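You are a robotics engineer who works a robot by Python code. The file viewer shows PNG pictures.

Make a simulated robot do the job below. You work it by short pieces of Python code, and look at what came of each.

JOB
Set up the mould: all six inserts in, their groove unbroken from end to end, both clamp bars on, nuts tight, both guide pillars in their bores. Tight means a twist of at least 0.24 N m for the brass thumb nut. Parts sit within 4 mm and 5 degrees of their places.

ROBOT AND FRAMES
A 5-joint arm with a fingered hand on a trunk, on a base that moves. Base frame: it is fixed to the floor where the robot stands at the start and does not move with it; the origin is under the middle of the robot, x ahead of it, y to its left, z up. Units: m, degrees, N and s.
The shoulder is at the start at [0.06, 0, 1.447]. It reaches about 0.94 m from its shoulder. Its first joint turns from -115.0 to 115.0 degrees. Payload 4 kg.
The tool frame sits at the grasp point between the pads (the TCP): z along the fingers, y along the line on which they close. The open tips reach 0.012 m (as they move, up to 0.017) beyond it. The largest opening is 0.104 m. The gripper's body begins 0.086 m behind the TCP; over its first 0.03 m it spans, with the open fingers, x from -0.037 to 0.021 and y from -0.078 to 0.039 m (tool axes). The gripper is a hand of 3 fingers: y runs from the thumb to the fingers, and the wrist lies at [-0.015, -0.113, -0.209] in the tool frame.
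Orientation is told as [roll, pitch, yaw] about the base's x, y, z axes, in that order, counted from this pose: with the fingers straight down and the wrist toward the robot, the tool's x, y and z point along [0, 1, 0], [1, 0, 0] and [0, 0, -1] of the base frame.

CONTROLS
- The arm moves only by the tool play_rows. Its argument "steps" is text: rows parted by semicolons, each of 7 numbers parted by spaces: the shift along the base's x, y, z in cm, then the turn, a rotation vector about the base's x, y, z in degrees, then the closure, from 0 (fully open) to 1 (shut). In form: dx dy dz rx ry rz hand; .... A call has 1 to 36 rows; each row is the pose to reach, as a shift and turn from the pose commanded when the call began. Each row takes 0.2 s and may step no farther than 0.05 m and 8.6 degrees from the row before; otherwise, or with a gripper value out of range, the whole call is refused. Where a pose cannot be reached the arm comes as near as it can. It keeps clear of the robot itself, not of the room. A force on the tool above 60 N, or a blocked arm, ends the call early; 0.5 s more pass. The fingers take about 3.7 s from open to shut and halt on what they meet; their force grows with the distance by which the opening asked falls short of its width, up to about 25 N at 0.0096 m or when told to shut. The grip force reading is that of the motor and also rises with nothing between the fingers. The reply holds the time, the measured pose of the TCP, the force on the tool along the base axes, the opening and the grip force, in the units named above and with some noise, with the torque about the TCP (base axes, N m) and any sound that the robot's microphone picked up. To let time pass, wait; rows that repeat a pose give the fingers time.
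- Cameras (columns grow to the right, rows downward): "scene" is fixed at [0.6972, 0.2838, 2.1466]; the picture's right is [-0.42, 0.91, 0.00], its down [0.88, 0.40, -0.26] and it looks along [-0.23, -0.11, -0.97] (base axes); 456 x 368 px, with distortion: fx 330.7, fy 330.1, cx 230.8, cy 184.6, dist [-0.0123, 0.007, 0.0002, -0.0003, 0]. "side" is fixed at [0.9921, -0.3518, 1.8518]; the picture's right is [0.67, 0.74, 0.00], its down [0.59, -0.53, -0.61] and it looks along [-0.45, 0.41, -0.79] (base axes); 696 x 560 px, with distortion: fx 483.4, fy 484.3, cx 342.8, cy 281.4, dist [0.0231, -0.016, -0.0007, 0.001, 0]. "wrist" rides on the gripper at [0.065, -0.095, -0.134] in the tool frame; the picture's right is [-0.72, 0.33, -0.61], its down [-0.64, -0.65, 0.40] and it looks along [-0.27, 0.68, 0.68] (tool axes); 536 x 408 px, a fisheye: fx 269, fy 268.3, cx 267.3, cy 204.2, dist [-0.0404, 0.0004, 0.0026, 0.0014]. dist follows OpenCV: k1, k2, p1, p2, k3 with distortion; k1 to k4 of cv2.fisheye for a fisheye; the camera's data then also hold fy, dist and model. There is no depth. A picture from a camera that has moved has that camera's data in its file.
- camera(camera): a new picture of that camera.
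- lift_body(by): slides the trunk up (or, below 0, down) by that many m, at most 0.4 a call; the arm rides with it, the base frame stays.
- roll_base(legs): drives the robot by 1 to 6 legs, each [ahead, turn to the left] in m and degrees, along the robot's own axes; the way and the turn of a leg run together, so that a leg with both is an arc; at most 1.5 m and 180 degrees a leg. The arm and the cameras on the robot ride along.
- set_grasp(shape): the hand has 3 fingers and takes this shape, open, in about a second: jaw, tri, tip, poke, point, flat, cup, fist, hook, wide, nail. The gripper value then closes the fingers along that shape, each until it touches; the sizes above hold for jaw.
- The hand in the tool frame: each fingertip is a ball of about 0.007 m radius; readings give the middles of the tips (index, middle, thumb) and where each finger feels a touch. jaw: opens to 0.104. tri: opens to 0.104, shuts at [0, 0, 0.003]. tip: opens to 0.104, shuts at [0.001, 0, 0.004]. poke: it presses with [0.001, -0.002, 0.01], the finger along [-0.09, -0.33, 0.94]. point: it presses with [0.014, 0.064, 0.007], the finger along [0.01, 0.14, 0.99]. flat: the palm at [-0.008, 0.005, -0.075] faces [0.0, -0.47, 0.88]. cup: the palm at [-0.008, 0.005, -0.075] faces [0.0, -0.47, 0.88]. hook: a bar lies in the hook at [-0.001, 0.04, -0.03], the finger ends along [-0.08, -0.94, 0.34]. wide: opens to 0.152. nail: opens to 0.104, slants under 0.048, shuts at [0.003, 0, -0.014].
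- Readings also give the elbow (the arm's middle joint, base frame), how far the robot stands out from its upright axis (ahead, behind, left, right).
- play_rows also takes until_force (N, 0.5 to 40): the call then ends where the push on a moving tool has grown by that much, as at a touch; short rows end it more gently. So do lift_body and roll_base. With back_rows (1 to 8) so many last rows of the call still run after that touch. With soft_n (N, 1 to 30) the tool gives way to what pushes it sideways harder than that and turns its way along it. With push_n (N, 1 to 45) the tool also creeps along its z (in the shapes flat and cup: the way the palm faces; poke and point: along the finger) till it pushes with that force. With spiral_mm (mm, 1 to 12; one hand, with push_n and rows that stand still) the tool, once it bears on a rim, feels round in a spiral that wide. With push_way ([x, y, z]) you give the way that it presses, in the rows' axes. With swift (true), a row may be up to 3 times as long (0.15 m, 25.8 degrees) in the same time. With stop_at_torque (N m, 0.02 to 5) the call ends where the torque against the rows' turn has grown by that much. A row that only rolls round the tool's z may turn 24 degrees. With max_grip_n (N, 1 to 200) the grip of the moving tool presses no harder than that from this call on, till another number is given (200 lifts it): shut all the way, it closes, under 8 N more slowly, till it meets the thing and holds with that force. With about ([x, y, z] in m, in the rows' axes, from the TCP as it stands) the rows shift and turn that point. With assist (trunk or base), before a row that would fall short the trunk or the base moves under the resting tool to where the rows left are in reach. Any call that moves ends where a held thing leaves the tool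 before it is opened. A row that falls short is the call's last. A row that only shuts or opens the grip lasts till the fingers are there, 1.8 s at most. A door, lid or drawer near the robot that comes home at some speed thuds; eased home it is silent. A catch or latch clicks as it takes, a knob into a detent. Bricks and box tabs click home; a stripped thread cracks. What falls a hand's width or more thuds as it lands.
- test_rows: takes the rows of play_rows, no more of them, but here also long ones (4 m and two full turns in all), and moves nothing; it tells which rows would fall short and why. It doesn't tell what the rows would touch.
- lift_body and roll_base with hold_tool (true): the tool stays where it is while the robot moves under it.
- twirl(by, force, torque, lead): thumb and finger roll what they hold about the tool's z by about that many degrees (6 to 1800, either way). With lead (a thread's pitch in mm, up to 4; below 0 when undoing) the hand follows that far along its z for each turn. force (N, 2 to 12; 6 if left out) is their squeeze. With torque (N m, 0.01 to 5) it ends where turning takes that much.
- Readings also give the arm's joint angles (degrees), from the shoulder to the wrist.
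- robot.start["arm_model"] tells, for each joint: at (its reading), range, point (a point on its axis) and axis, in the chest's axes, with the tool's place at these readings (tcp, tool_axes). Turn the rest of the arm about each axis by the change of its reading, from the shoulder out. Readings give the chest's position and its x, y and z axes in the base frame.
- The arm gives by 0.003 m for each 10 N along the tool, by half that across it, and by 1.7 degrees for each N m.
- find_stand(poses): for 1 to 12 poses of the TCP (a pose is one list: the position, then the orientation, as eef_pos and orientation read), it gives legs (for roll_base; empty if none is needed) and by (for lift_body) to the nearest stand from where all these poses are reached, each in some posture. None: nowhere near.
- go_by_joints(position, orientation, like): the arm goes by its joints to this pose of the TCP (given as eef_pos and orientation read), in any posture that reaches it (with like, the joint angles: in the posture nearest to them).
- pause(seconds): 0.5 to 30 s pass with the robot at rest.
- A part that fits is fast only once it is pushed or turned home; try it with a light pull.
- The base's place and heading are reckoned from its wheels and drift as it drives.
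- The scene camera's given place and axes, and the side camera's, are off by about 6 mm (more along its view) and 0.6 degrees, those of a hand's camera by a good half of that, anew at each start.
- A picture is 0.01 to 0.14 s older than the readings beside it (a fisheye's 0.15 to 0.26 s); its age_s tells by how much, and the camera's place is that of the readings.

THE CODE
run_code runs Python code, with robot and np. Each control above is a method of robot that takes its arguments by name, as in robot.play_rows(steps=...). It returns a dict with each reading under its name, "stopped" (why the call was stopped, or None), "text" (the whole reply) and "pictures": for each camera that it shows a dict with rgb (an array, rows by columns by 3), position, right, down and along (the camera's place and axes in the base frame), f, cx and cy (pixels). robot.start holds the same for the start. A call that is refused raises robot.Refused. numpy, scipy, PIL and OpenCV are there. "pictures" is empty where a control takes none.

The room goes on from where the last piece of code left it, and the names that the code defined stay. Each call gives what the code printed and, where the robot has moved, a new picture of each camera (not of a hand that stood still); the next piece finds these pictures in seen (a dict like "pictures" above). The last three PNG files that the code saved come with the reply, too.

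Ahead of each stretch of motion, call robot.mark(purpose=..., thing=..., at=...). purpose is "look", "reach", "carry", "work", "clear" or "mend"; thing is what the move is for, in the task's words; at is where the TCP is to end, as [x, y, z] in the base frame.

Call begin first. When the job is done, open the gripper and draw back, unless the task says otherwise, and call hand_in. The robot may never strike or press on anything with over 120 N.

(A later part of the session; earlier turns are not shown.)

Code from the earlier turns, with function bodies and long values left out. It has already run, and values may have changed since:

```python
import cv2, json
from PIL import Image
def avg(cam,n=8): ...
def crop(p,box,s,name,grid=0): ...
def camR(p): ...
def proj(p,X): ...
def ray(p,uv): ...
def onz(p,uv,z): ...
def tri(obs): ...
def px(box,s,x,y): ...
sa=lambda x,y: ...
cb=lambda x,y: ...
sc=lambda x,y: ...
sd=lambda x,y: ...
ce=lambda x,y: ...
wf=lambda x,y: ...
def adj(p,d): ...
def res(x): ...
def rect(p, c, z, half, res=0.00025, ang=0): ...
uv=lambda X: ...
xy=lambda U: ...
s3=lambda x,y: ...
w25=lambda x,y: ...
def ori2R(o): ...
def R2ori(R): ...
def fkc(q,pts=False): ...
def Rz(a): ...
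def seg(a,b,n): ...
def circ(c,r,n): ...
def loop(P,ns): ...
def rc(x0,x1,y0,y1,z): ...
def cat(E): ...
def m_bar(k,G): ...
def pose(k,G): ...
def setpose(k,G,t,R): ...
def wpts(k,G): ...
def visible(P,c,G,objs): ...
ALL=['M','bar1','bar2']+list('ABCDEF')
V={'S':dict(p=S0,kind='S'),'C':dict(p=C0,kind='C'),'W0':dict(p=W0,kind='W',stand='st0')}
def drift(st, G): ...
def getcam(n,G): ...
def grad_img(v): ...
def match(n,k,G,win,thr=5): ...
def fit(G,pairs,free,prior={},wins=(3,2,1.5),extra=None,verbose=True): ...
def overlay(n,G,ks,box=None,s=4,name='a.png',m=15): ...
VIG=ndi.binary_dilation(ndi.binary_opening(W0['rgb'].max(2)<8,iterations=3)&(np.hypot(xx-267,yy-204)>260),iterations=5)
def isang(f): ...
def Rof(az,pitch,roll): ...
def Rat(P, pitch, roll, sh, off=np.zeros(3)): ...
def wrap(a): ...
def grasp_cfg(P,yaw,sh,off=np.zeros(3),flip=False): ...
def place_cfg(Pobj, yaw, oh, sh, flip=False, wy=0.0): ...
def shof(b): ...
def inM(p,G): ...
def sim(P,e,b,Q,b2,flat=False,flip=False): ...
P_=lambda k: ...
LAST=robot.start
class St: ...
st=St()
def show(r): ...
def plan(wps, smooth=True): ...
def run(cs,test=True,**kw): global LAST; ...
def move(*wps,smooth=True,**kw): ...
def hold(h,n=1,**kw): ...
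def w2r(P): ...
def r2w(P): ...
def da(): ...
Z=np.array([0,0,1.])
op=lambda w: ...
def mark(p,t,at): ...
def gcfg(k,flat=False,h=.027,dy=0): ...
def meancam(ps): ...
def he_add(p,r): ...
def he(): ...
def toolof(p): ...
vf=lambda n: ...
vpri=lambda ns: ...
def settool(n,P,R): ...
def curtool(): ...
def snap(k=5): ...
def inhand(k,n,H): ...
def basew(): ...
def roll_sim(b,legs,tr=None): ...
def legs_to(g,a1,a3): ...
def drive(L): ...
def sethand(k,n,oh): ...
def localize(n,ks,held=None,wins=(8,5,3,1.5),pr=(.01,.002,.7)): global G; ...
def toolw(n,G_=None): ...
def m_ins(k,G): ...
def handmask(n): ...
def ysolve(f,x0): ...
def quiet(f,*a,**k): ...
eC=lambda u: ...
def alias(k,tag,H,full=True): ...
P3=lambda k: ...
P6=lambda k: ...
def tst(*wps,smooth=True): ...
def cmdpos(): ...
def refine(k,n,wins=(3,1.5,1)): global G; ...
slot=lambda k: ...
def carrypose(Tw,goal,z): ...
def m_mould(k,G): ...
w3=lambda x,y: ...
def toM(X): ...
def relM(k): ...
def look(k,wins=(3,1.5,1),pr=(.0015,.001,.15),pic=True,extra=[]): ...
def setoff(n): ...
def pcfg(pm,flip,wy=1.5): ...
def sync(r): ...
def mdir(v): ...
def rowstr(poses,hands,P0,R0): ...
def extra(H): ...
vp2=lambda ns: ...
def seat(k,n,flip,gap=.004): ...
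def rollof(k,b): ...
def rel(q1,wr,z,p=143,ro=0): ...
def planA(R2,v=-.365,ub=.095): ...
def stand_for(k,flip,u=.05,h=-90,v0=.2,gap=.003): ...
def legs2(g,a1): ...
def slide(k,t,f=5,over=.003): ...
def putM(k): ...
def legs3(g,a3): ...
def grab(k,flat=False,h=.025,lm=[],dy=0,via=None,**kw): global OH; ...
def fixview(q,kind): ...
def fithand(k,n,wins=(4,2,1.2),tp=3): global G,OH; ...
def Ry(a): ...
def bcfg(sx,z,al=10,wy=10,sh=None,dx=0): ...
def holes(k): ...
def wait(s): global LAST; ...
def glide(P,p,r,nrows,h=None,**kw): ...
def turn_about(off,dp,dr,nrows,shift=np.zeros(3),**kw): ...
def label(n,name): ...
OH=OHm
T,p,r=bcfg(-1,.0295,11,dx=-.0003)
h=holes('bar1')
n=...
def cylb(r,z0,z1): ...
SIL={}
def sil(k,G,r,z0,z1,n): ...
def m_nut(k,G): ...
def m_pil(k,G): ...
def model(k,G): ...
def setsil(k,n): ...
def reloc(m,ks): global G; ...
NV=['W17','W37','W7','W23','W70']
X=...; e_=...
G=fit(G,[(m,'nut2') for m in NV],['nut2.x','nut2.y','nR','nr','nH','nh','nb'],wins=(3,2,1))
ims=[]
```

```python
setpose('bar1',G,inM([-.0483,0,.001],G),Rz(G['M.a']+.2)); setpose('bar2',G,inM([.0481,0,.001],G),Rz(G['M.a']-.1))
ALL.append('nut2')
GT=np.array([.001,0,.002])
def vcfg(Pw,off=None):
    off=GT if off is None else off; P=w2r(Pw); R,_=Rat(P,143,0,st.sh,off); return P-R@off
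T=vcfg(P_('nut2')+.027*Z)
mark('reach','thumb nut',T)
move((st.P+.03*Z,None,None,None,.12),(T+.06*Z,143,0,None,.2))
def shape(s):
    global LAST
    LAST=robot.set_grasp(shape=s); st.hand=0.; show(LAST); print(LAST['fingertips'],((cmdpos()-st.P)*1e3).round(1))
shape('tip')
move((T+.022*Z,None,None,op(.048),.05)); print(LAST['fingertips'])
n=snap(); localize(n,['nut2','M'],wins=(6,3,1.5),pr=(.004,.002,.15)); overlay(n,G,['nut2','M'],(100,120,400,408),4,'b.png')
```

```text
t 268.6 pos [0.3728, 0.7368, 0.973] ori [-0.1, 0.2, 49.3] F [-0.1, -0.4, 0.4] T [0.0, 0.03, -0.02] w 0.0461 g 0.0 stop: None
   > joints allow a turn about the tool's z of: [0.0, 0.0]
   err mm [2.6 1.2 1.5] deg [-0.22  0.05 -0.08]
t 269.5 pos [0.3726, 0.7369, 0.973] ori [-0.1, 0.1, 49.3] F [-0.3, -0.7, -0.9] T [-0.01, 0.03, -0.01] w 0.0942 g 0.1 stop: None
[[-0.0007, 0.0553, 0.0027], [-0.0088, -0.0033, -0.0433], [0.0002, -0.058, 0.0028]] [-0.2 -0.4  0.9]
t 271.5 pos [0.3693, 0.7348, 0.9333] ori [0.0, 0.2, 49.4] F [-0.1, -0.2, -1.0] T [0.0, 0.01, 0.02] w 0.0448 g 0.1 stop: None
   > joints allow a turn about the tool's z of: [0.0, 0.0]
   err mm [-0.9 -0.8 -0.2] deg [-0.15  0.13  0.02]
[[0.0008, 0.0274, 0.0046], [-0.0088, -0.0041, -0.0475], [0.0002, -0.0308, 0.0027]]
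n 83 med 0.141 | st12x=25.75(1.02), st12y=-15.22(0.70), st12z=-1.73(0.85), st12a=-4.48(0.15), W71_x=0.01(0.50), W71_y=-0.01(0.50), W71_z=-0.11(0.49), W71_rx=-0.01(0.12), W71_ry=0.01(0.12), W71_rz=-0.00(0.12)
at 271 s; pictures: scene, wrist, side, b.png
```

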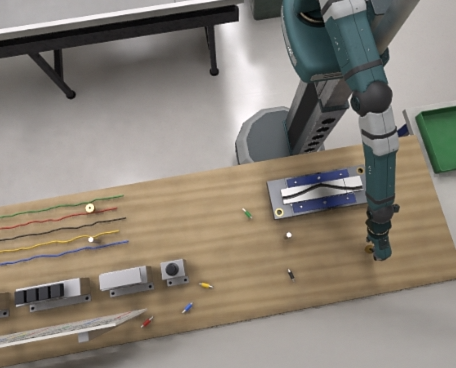

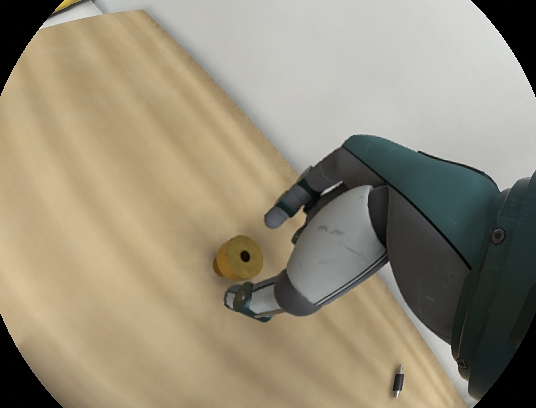

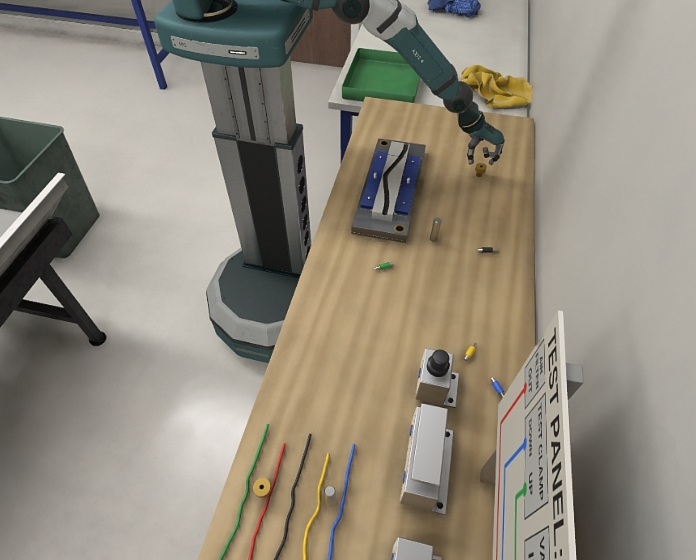

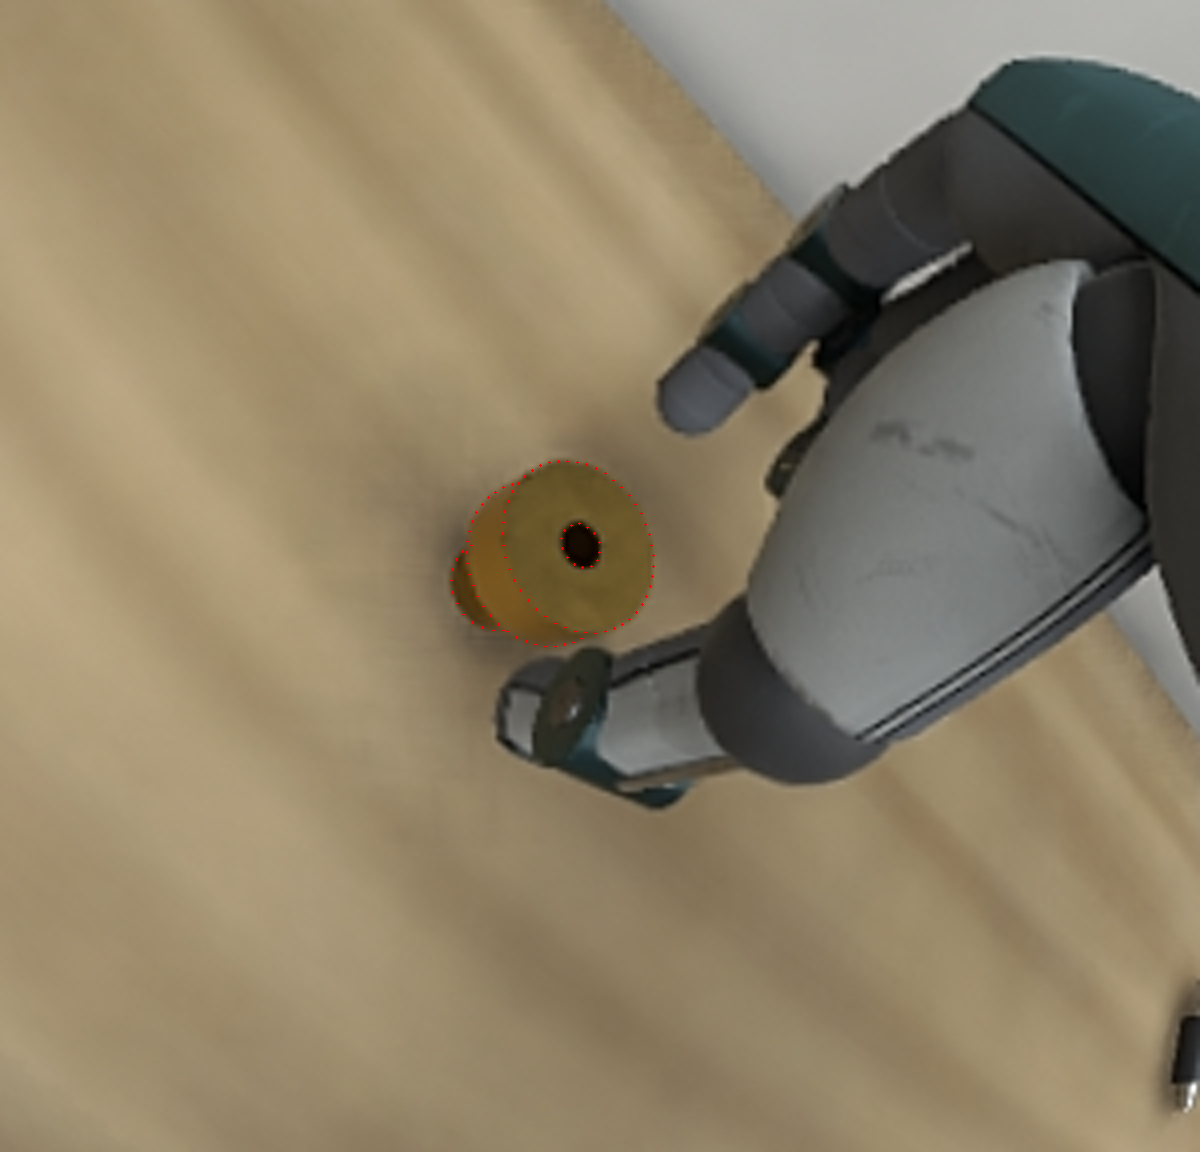

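```python
GT=np.array([.0005,-.0017,.0016])
def handmask(n):
    cam=getcam(n,G); P,R=toolw(n); m=np.zeros((408,536),np.uint8)
    cv2.fillPoly(m,[np.array([(298,158),(350,128),(536,150),(536,408),(440,408),(440,340),(385,270),(320,312),(290,319),(270,300),(274,275),(284,262),(290,236),(310,210)])],1)
    tips=np.array(V[n]['tips']); u=proj(cam,tips@R.T+P); g=V[n]['r']['grasp_force']>2
    for i,(a,b,w) in enumerate(zip(u+([[4,-5],[3,-5],[0,0]] if g else [[1,-2],[1,-2],[0,0]]),[(312,170),(330,188),(290,292)],(22,22,32))):
        if tips[i][2]>-.02: cv2.line(m,tuple(int(x) for x in a),b,1,w)
    cv2.circle(m,(int(u[2][0]+8),int(u[2][1]+2)),18,1,-1)
    return (m>0)|VIG
def fitround(k,n,wins=(4,2,1),tp=3):
    global G
    for w in wins:
        setsil(k,n); G=fit(G,[(n,k)],[k+s for s in('.x','.y','.z','.rx','.ry')],{k+'.rx':(0,tp),k+'.ry':(0,tp)},wins=(w,),verbose=w==wins[-1])
def holdround(k,n,hz,**kw):
    global OH
    sethand(k,n,OH); fitround(k,n,**kw); OH=inhand(k,n,G); print('grip point in hand',((OH[0]+OH[1]@[0,0,hz])*1e3).round(2),'axis',np.degrees(OH[1][:2,2]).round(2))
def lookr(k,hz,lm=['M','bar1','bar2'],wins=(5,3,1.5,1),pr=(.003,.002,.2),held=True):
    n=snap(); localize(n,lm,k if held else None,wins=wins,pr=pr)
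    holdround(k,n,hz) if held else fitround(k,n)
    t,R=pose(k,G); a=pose('M',G)[1].T@R[:,2]; print(k,'bottom in mould',(toM(t)*1e3).round(2),'lean',np.degrees(a[:2]).round(2)); overlay(n,G,[k]+lm,k,name='a.png',m=40); return n,toM(t),a
def rcfg(pm):
    T,p,r,eu=place_cfg(w2r(inM(pm,G)),0,OH,st.sh,False,0); print('pitch %.1f roll %.1f'%(p,r)); return T+st.off,p,r
setoff(n); T=vcfg(P_('nut2')+.0263*Z)+st.off
move((T,None,None,None,.05))
hold(1,2,max_grip_n=12)
n=snap(); OH=inhand('nut2',n,G); holdround('nut2',n,.0263); overlay(n,G,['nut2'],'nut2',name='b.png',m=30)
st.off=np.zeros(3); T=vcfg(inM([G['sx'],0,G['sh']+.006+.0263],G))
mark('carry','thumb nut',T-.008*Z)
move((st.P+.06*Z,None,None,None,.12),(T+.02*Z,None,None,None,.18),(T,None,None,None,.06))
n,t,a=lookr('nut2',.0263)
```

```text
off [0.4 0.4 0.2]
Traceback (most recent call last):
  File "code76", line 25, in <module>
    move((T,None,None,None,.05))
    ~~~~^^^^^^^^^^^^^^^^^^^^^^^^
  File "code10", line 41, in move
    def move(*wps,smooth=True,**kw): return run(plan(wps,smooth),**kw)
                                            ~~~^^^^^^^^^^^^^^^^^^^^^^^
  File "code10", line 35, in run
    if not t.startswith('every'): raise RuntimeError(t)
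                                  ^^^^^^^^^^^^^^^^^^^^^
RuntimeError: would fall short: row 5 (row 5: the arm would meet the robot's body; short by 0.003 m and 0.0 degrees; the last pose is in reach with the trunk moved by -0.15 m; with assist the robot looks for a place from which the rows are in reach)
fingertips at the last pose, as now bent (base frame): [[0.387, 0.76, 0.908], [0.375, 0.729, 0.96], [0.35, 0.715, 0.909]]
at 271 s; pictures: scene, wrist, side
```

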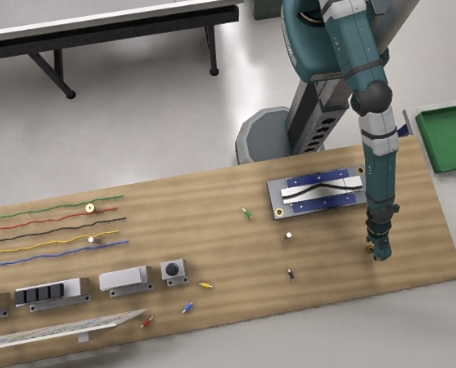

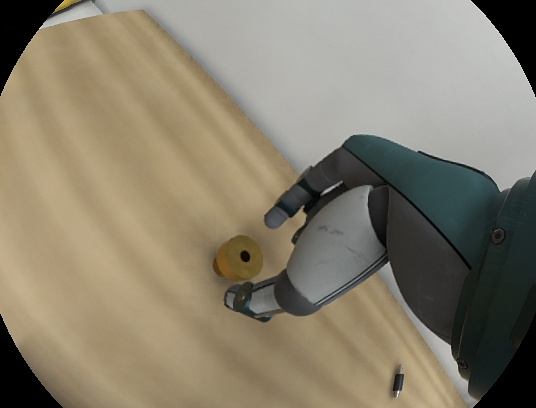

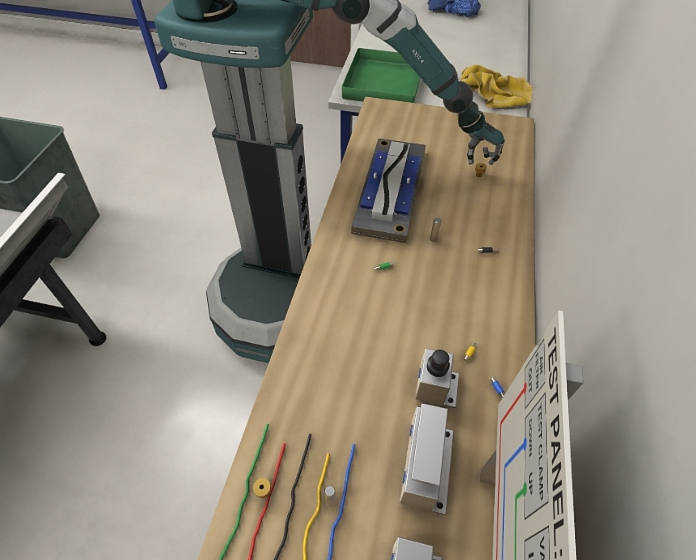

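```python
import inspect
n=snap(); overlay(n,G,['nut2'],'nut2',name='a.png',m=70)
print({k:round(float(v),4) for k,v in G.items() if k.startswith(('nut','pil','n','q','s'))})
```

```text
{'st1x': -0.0001, 'st1y': -0.0003, 'st1z': 0.0, 'st1a': -0.1334, 'st2x': 0.0042, 'st2y': -0.0033, 'st2z': 0.0002, 'st2a': -0.5948, 'sx': 0.048, 'sh': 0.0264, 'sr': 0.003, 'st3x': 0.0133, 'st3y': -0.0005, 'st3z': -0.0003, 'st3a': -1.5466, 'st4x': 0.0129, 'st4y': -0.0057, 'st4z': -0.0012, 'st4a': -1.9173, 'st5x': 0.02, 'st5y': -0.0014, 'st5z': -0.0004, 'st5a': -2.4221, 'st6x': 0.0243, 'st6y': -0.0009, 'st6z': -0.0004, 'st6a': -2.6717, 'st7x': 0.0207, 'st7y': -0.0041, 'st7z': 0.0007, 'st7a': -3.264, 'st8x': 0.0211, 'st8y': -0.0099, 'st8z': -0.0001, 'st8a': -4.1084, 'st9x': 0.0217, 'st9y': -0.0114, 'st9z': -0.0005, 'st9a': -4.1126, 'st10x': 0.0219, 'st10y': -0.0108, 'st10z': -0.0001, 'st10a': -4.5382, 'st11x': 0.025, 'st11y': -0.0157, 'st11z': -0.0011, 'st11a': -4.7228, 'st12x': 0.0258, 'st12y': -0.0152, 'st12z': -0.0017, 'st12a': -4.4781, 'nR': 0.0156, 'nr': 0.0091, 'nH': 0.0323, 'nh': 0.0193, 'nb': 0.004, 'qr': 0.009, 'qH': 0.07, 'qt': 0.0085, 'qc': 0.001, 'nut2.x': 0.415, 'nut2.y': 0.715, 'nut2.a': 0.0}
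at 271 s; pictures: a.png
```

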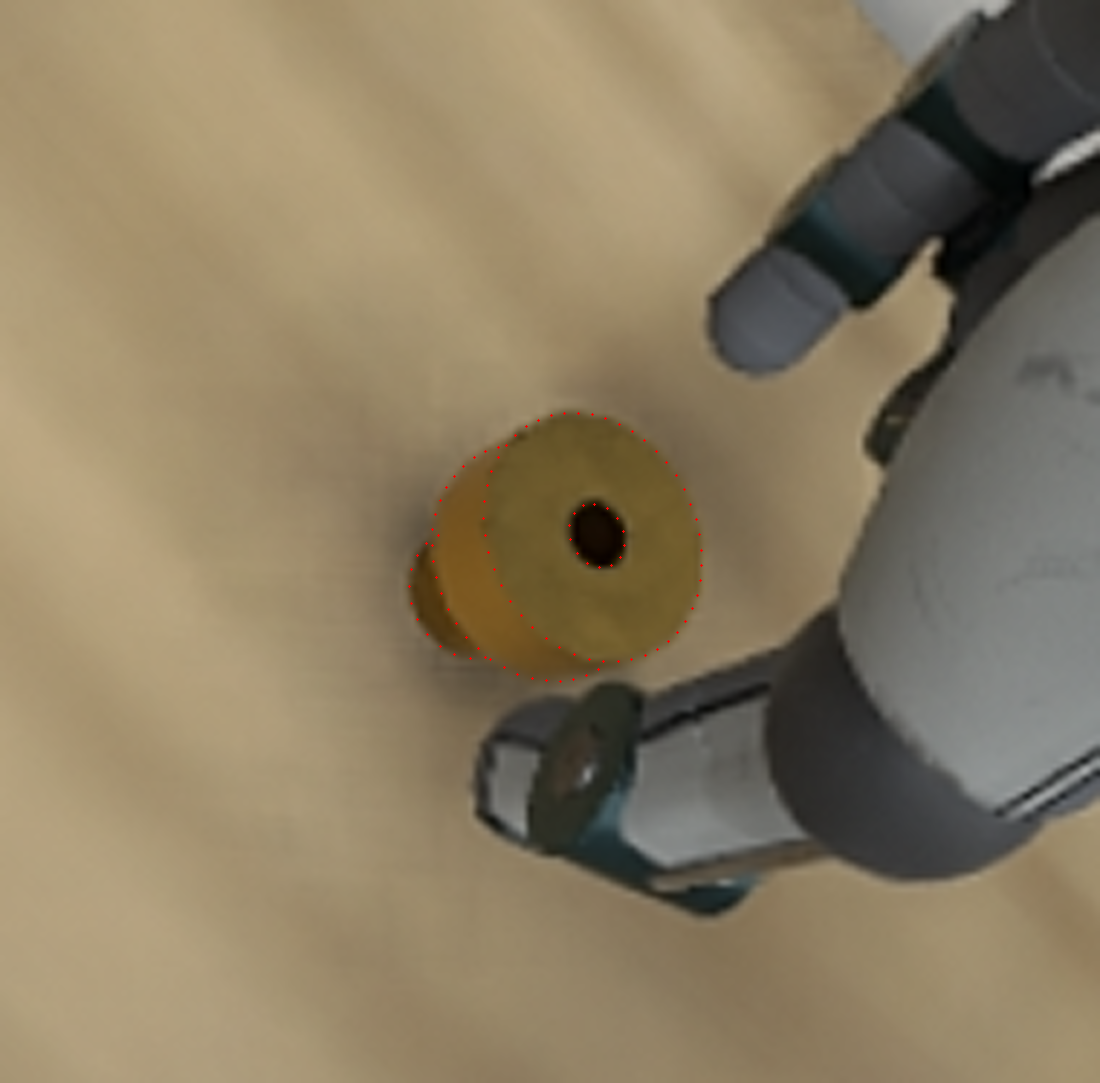

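```python
T=vcfg(P_('nut2')+.0263*Z)+st.off; print(((T-st.P)*1e3).round(2))
for sx in(1,-1):
    Ts=vcfg(inM([sx*G['sx'],0,.0104+.0263],G)); print(Ts, np.hypot(*(Ts-st.sh)[:2]), tst((st.P+.04*Z,None,None,None,.1),(Ts+.08*Z,143,0,None,.2),(Ts+.022*Z,143,0,None,.1)))
```

```text
[  0.35   2.93 -21.28]
[0.2974 0.5135 0.9517] 0.5084923765905159 every row is in reach /13
[0.2236 0.4522 0.9517] 0.41261388301271956 every row is in reach /16
at 271 s; pictures: scene, wrist, side
```

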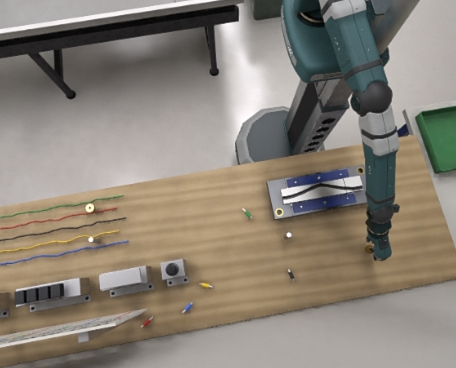

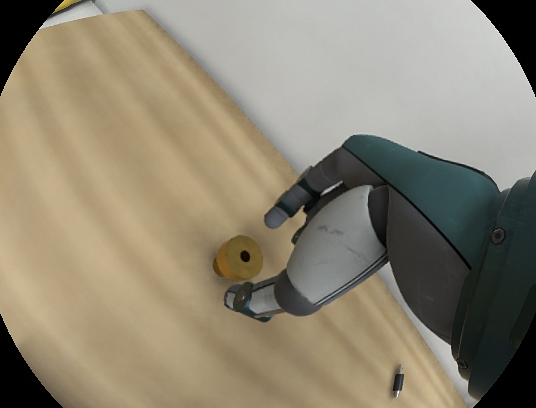

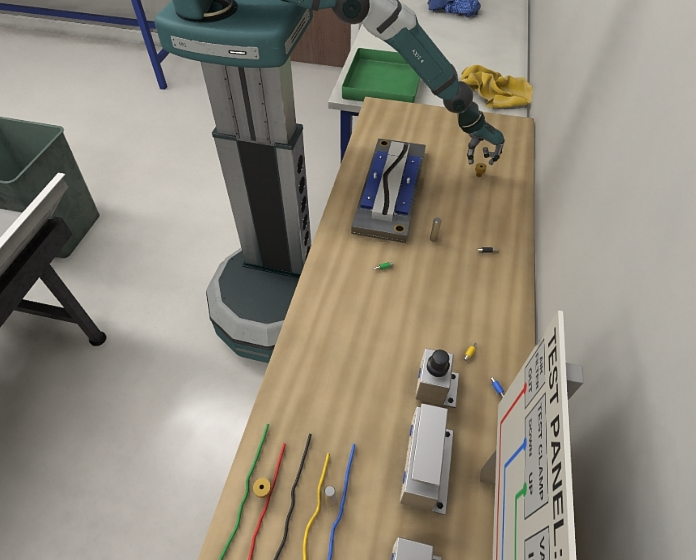

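```python
mark('reach','thumb nut',T)
move((T+.015*Z,143,0,None,.03))
r=robot.lift_body(by=-.015); show(r); sync(r); print(((T-st.P)*1e3).round(2),st.pitch,st.roll,st.sh)
n=snap(); overlay(n,G,['nut2'],'nut2',name='a.png',m=70)
```

```text
t 272.7 pos [0.3708, 0.7382, 0.9255] ori [0.0, 0.2, 49.4] F [-0.1, 0.5, -0.2] T [-0.04, -0.02, -0.03] w 0.0466 g 0.0 stop: None
   > joints allow a turn about the tool's z of: [0.0, 0.0]
   err mm [ 0.3 -0.3 -1.8] deg [-0.15  0.13 -0.11]
t 273.6 pos [0.3707, 0.7387, 0.9105] ori [0.0, 0.1, 49.4] F [0.7, -0.1, 0.1] T [-0.01, 0.02, -0.01] w 0.0466 g 0.0 stop: None
[0.93 0.43 1.16] 143.10004815415647 0.11534993577506786 [-0.0864  0.1792  1.4318]
at 274 s; pictures: scene, wrist, side, a.png
```

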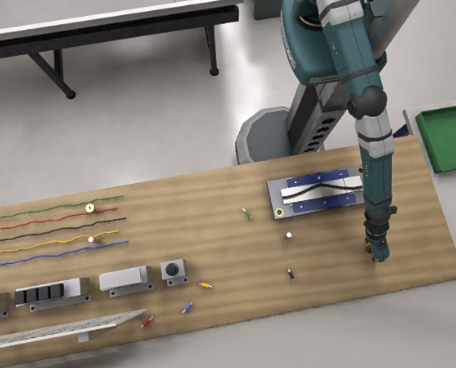

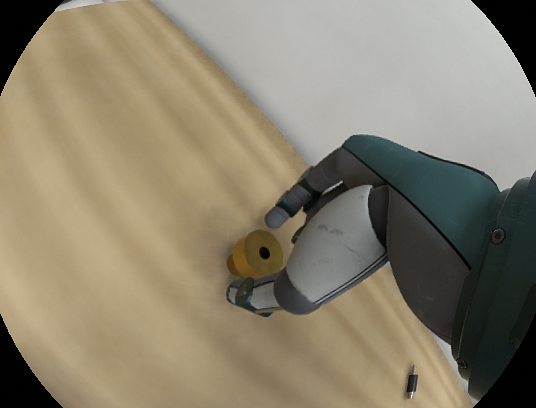

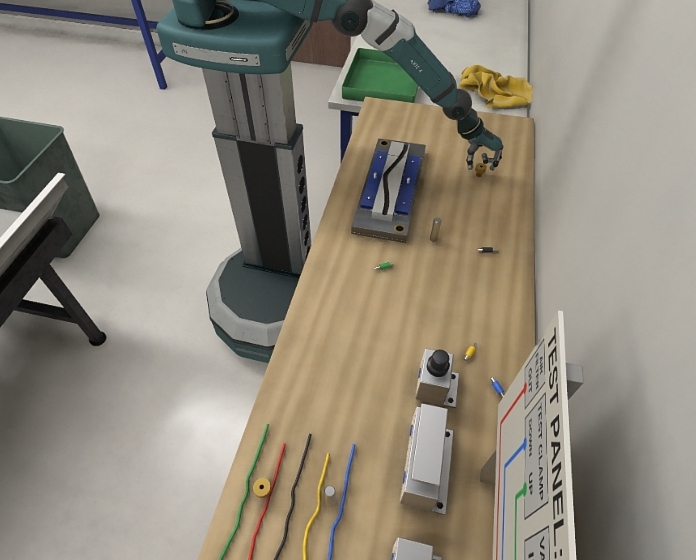

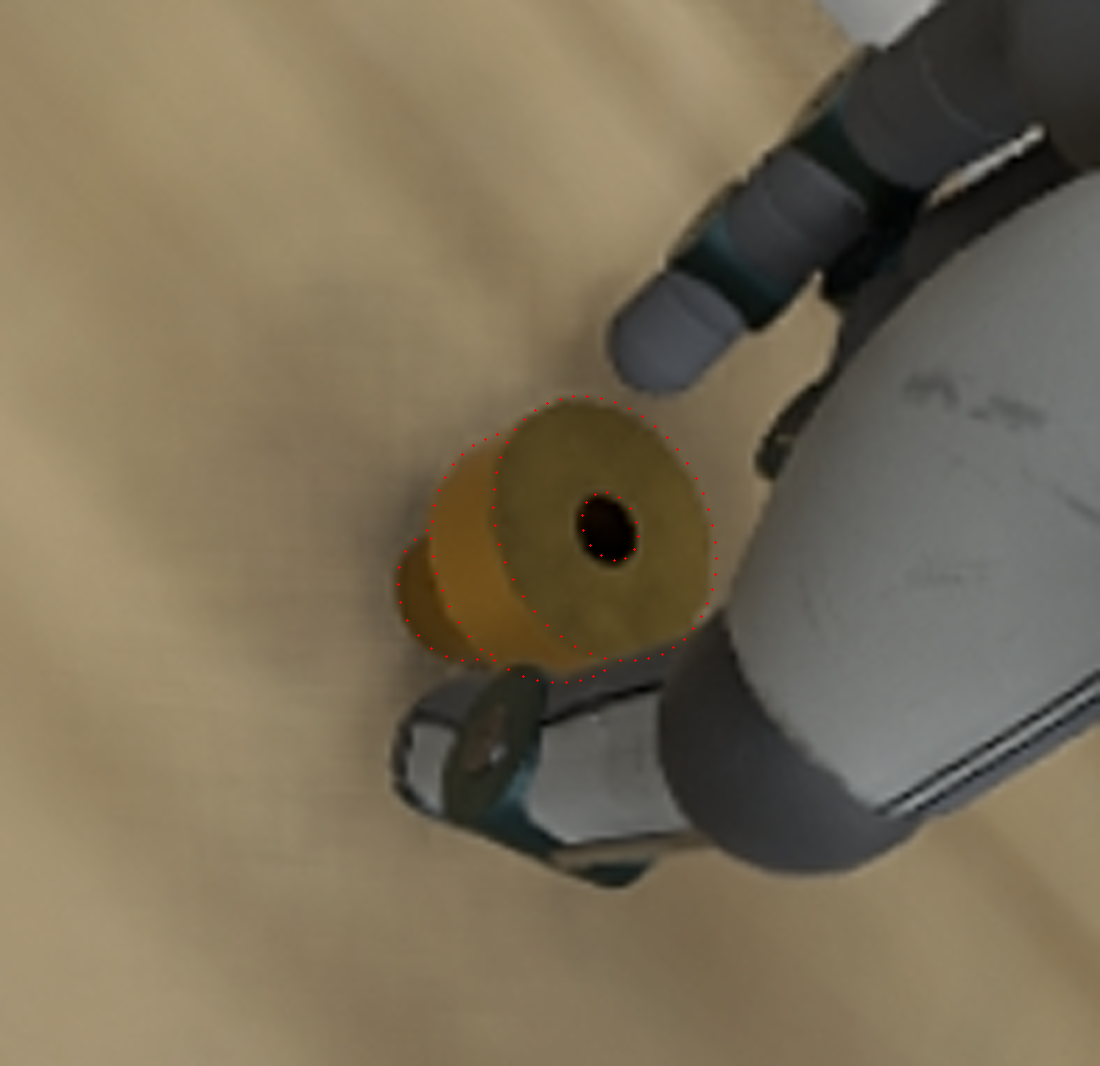

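```python
G=fit(G,[(n,'nut2')],['nut2.x','nut2.y'],{},wins=(3,1.5,1)); oh=inhand('nut2',n,G); print((oh[0]+oh[1]@[0,0,.0258])*1e3, LAST['fingertips'])
G['nut2.z']=G['zt']; G['nut2.rx']=0; G['nut2.ry']=0; fitround('nut2',n,tp=.1); oh=inhand('nut2',n,G); print((oh[0]+oh[1]@[0,0,.0258])*1e3, G['nut2.z']-G['zt'])
```

```text
n 81 med 0.242 | nut2.x=414.34(0.11), nut2.y=714.53(0.11)
[ 0.491  -2.7166  0.8903] [[-0.0005, 0.0311, 0.0036], [-0.0092, -0.0038, -0.0467], [0.0005, -0.0317, 0.0034]]
n 89 med 0.228 | nut2.x=414.86(0.58), nut2.y=714.66(0.21), nut2.z=881.70(0.75), nut2.rx=-0.00(0.10), nut2.ry=-0.01(0.10)
[ 0.2265 -2.2554  1.5673] -0.0006779883496601524
at 274 s; pictures: none, as the robot has not moved
```

```python
r=hold(1,2,max_grip_n=12); print(r['fingertips'])
n=snap(); OH=inhand('nut2',n,G); holdround('nut2',n,.0258); overlay(n,G,['nut2'],'nut2',name='a.png',m=70)
```

```text
t 275.5 pos [0.3707, 0.7388, 0.91] ori [0.0, 0.2, 49.4] F [-0.5, 0.2, 0.1] T [-0.02, -0.02, 0.01] w 0.0277 g 11.5 stop: None
   > mean force: [-0.05, -0.18, 0.29]
   > touch: [[-0.0006, 0.0151, 0.0038], -, [-0.0013, -0.0157, 0.0033]]
   > joints allow a turn about the tool's z of: [0.0, 0.0]
   err mm [ 1.1  0.7 -1.1] deg [-0.12  0.01 -0.1 ]
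[[0.0015, 0.0195, 0.0034], [-0.0083, -0.0034, -0.0531], [0.0002, -0.0208, 0.0034]]
n 65 med 0.155 | nut2.x=415.33(0.75), nut2.y=715.00(0.41), nut2.z=882.23(0.95), nut2.rx=-0.21(0.64), nut2.ry=1.63(0.58)
grip point in hand [-0.36 -1.14  0.8 ] axis [-0.96  1.15]
at 276 s; pictures: scene, wrist, side, a.png
```

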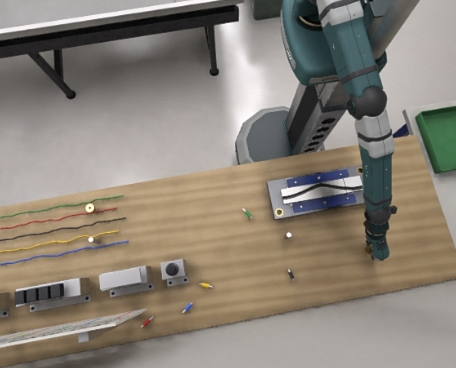

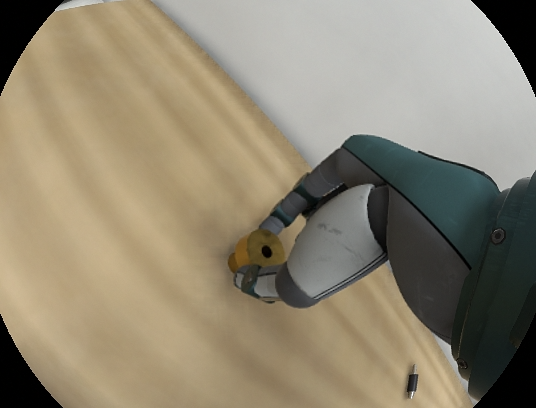

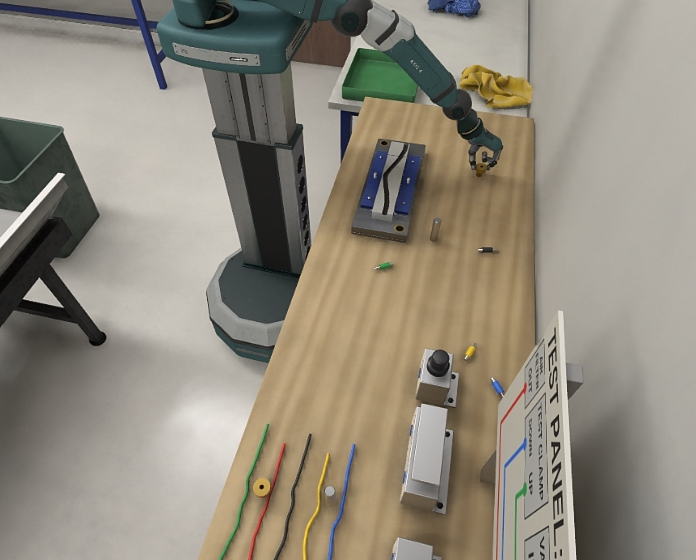

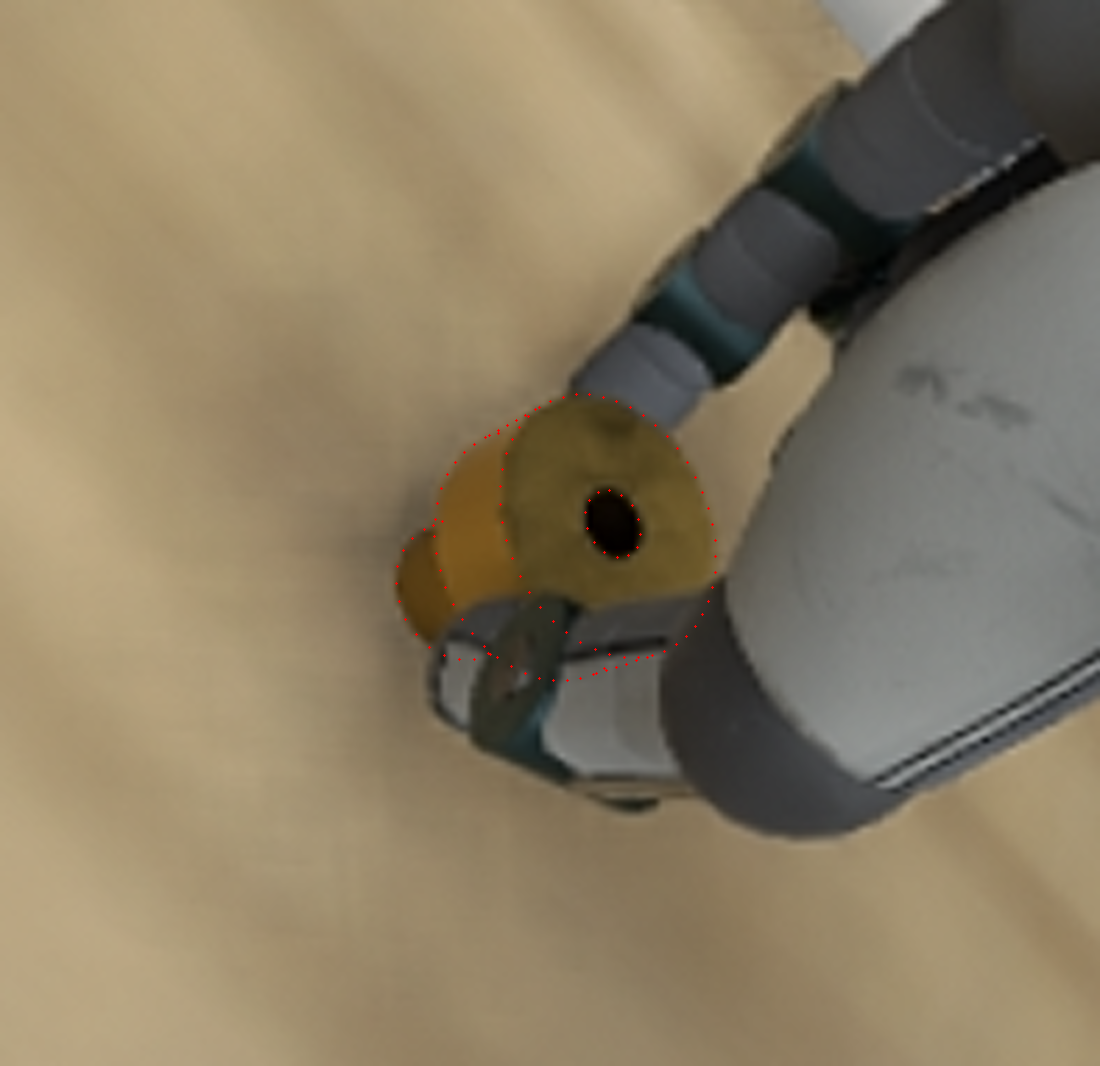

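```python
st.off=np.zeros(3); T=vcfg(inM([G['sx'],0,G['sh']+.0258],G)); mark('carry','thumb nut',T)
d=(T-st.P)*[1,1,0]; d/=np.linalg.norm(d)
r=move((st.P+.025*Z+.003*d,143,0,None,.08),(st.P+.075*Z+.06*d,143,0,None,.2),(T+.028*Z-.02*d,143,0,None,.2),(T+.021*Z,143,0,None,.08))
n,pm,a=lookr('nut2',.0258)
overlay(n,G,['nut2','M','bar1','bar2'],(120,150,360,380),s=4.5,name='b.png')
```

```text
t 278.1 pos [0.2961, 0.5146, 0.9898] ori [-0.1, 0.0, 39.4] F [-0.5, -0.4, -0.8] T [0.01, 0.0, -0.03] w 0.0275 g 12.3 stop: None
   > touch: [[-0.0014, 0.0161, 0.0041], -, [-0.0003, -0.0164, 0.0023]]
   > joints allow a turn about the tool's z of: [0.0, 0.0]
   err mm [-1.3  1.1  1.6] deg [-0.08 -0.06  0.03]
n 397 med 0.234 | st12x=25.37(0.57), st12y=-12.95(0.58), st12z=0.04(0.51), st12a=-4.47(0.10), W75_x=-0.01(0.49), W75_y=0.06(0.49), W75_z=0.00(0.49), W75_rx=0.17(0.06), W75_ry=0.05(0.07), W75_rz=0.01(0.10)
n 64 med 0.135 | nut2.x=323.99(0.72), nut2.y=499.95(0.25), nut2.z=962.12(0.84), nut2.rx=-0.27(0.53), nut2.ry=1.89(0.61)
grip point in hand [-0.51 -1.01  1.06] axis [-1.03  1.58]
nut2 bottom in mould [48.98  2.9  50.43] lean [ 1.52 -1.15]
at 278 s; pictures: scene, wrist, side, a.png, b.png
```

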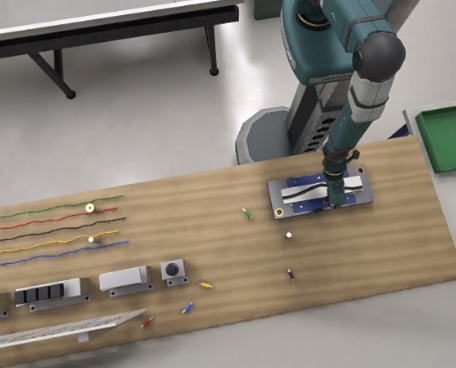

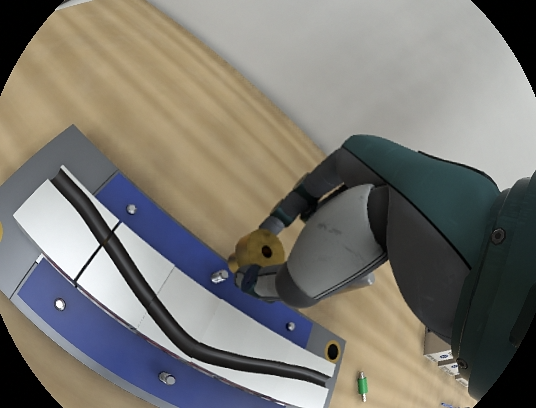

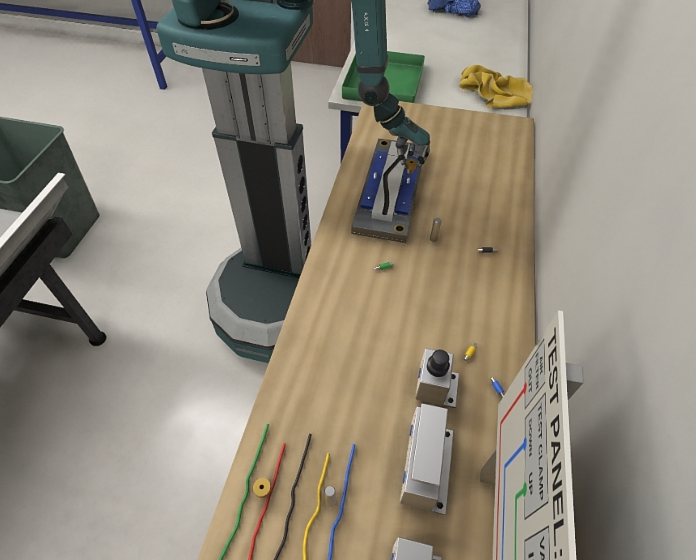

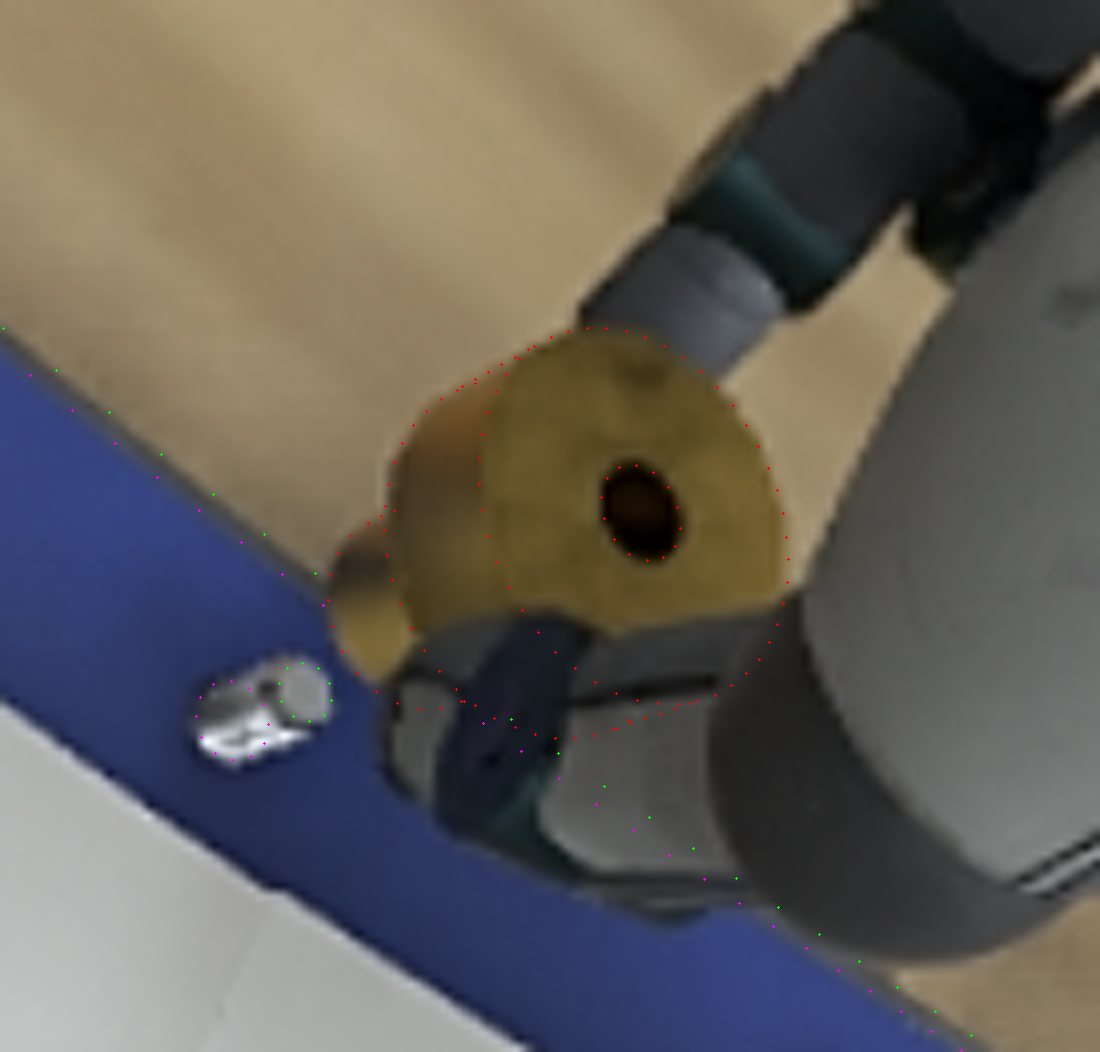

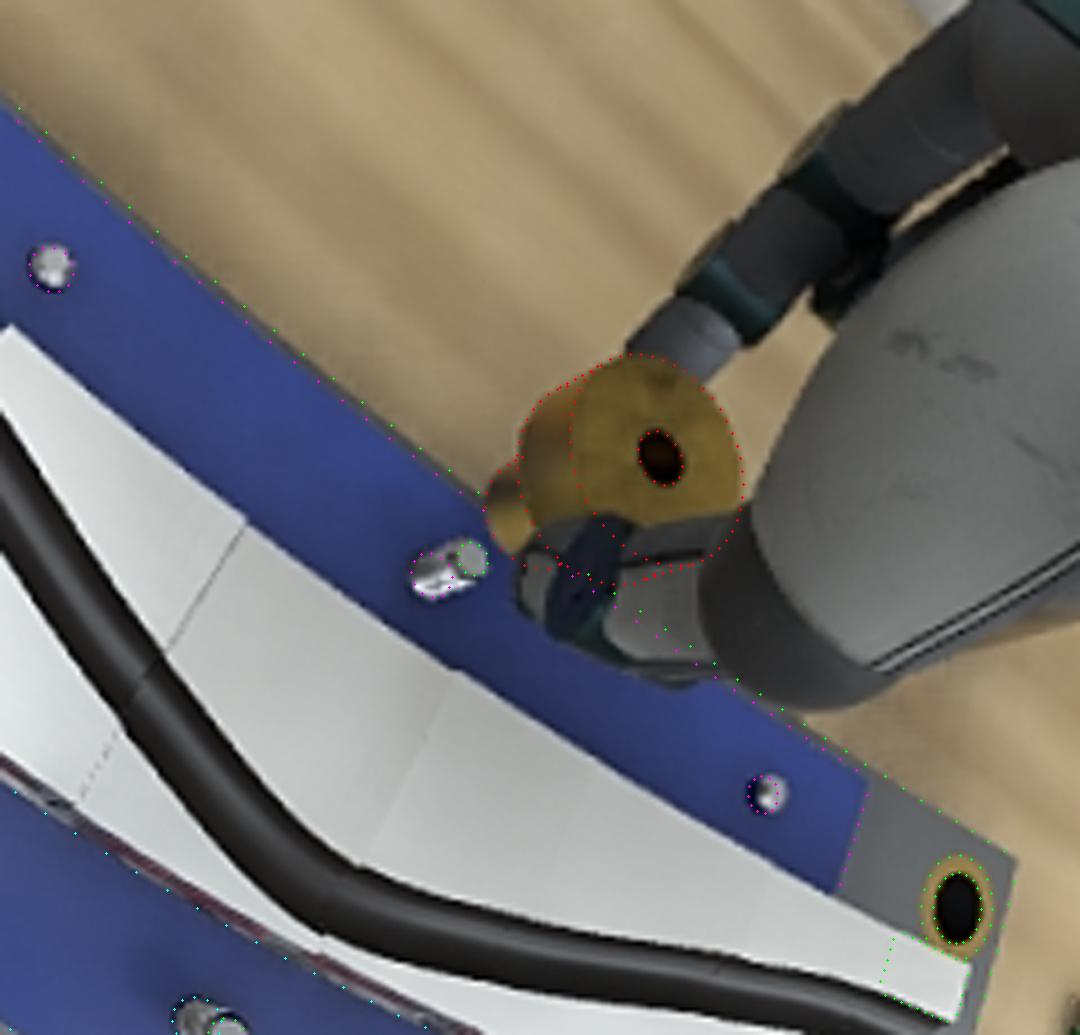

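```python
def ncfg(pm): return vcfg(inM(pm,G),OH[0])+st.off
setoff(n); T=ncfg([G['sx'],0,G['sh']+.003]); print((T-st.P)*1e3)
r=move((T,143,0,None,.04))
n,pm,a=lookr('nut2',.0258)
```

```text
off [ 0.8 -1.  -0.7]
[  1.0526  -2.837  -21.0178]
t 279.5 pos [0.3003, 0.5112, 0.9679] ori [-0.2, 0.0, 39.3] F [-0.1, -0.1, -1.3] T [0.02, 0.0, 0.02] w 0.0275 g 12.5 stop: None
   > touch: [[-0.0012, 0.0152, 0.0043], -, [-0.0016, -0.0161, 0.0025]]
   > joints allow a turn about the tool's z of: [0.0, 0.0]
   err mm [1.9 0.6 0.7] deg [-0.16 -0.13  0.25]
n 372 med 0.229 | st12x=23.91(0.55), st12y=-14.85(0.57), st12z=0.18(0.50), st12a=-4.50(0.10), W76_x=-0.04(0.49), W76_y=-0.05(0.49), W76_z=0.01(0.49), W76_rx=0.01(0.06), W76_ry=0.04(0.07), W76_rz=-0.02(0.10)
n 67 med 0.146 | nut2.x=325.45(0.73), nut2.y=494.53(0.40), nut2.z=940.09(0.79), nut2.rx=-0.20(0.80), nut2.ry=1.89(0.60)
grip point in hand [-0.53 -0.41  1.81] axis [-1.27  1.45]
nut2 bottom in mould [47.04 -2.36 28.41] lean [ 1.47 -1.21]
at 279 s; pictures: scene, wrist, side, a.png
```

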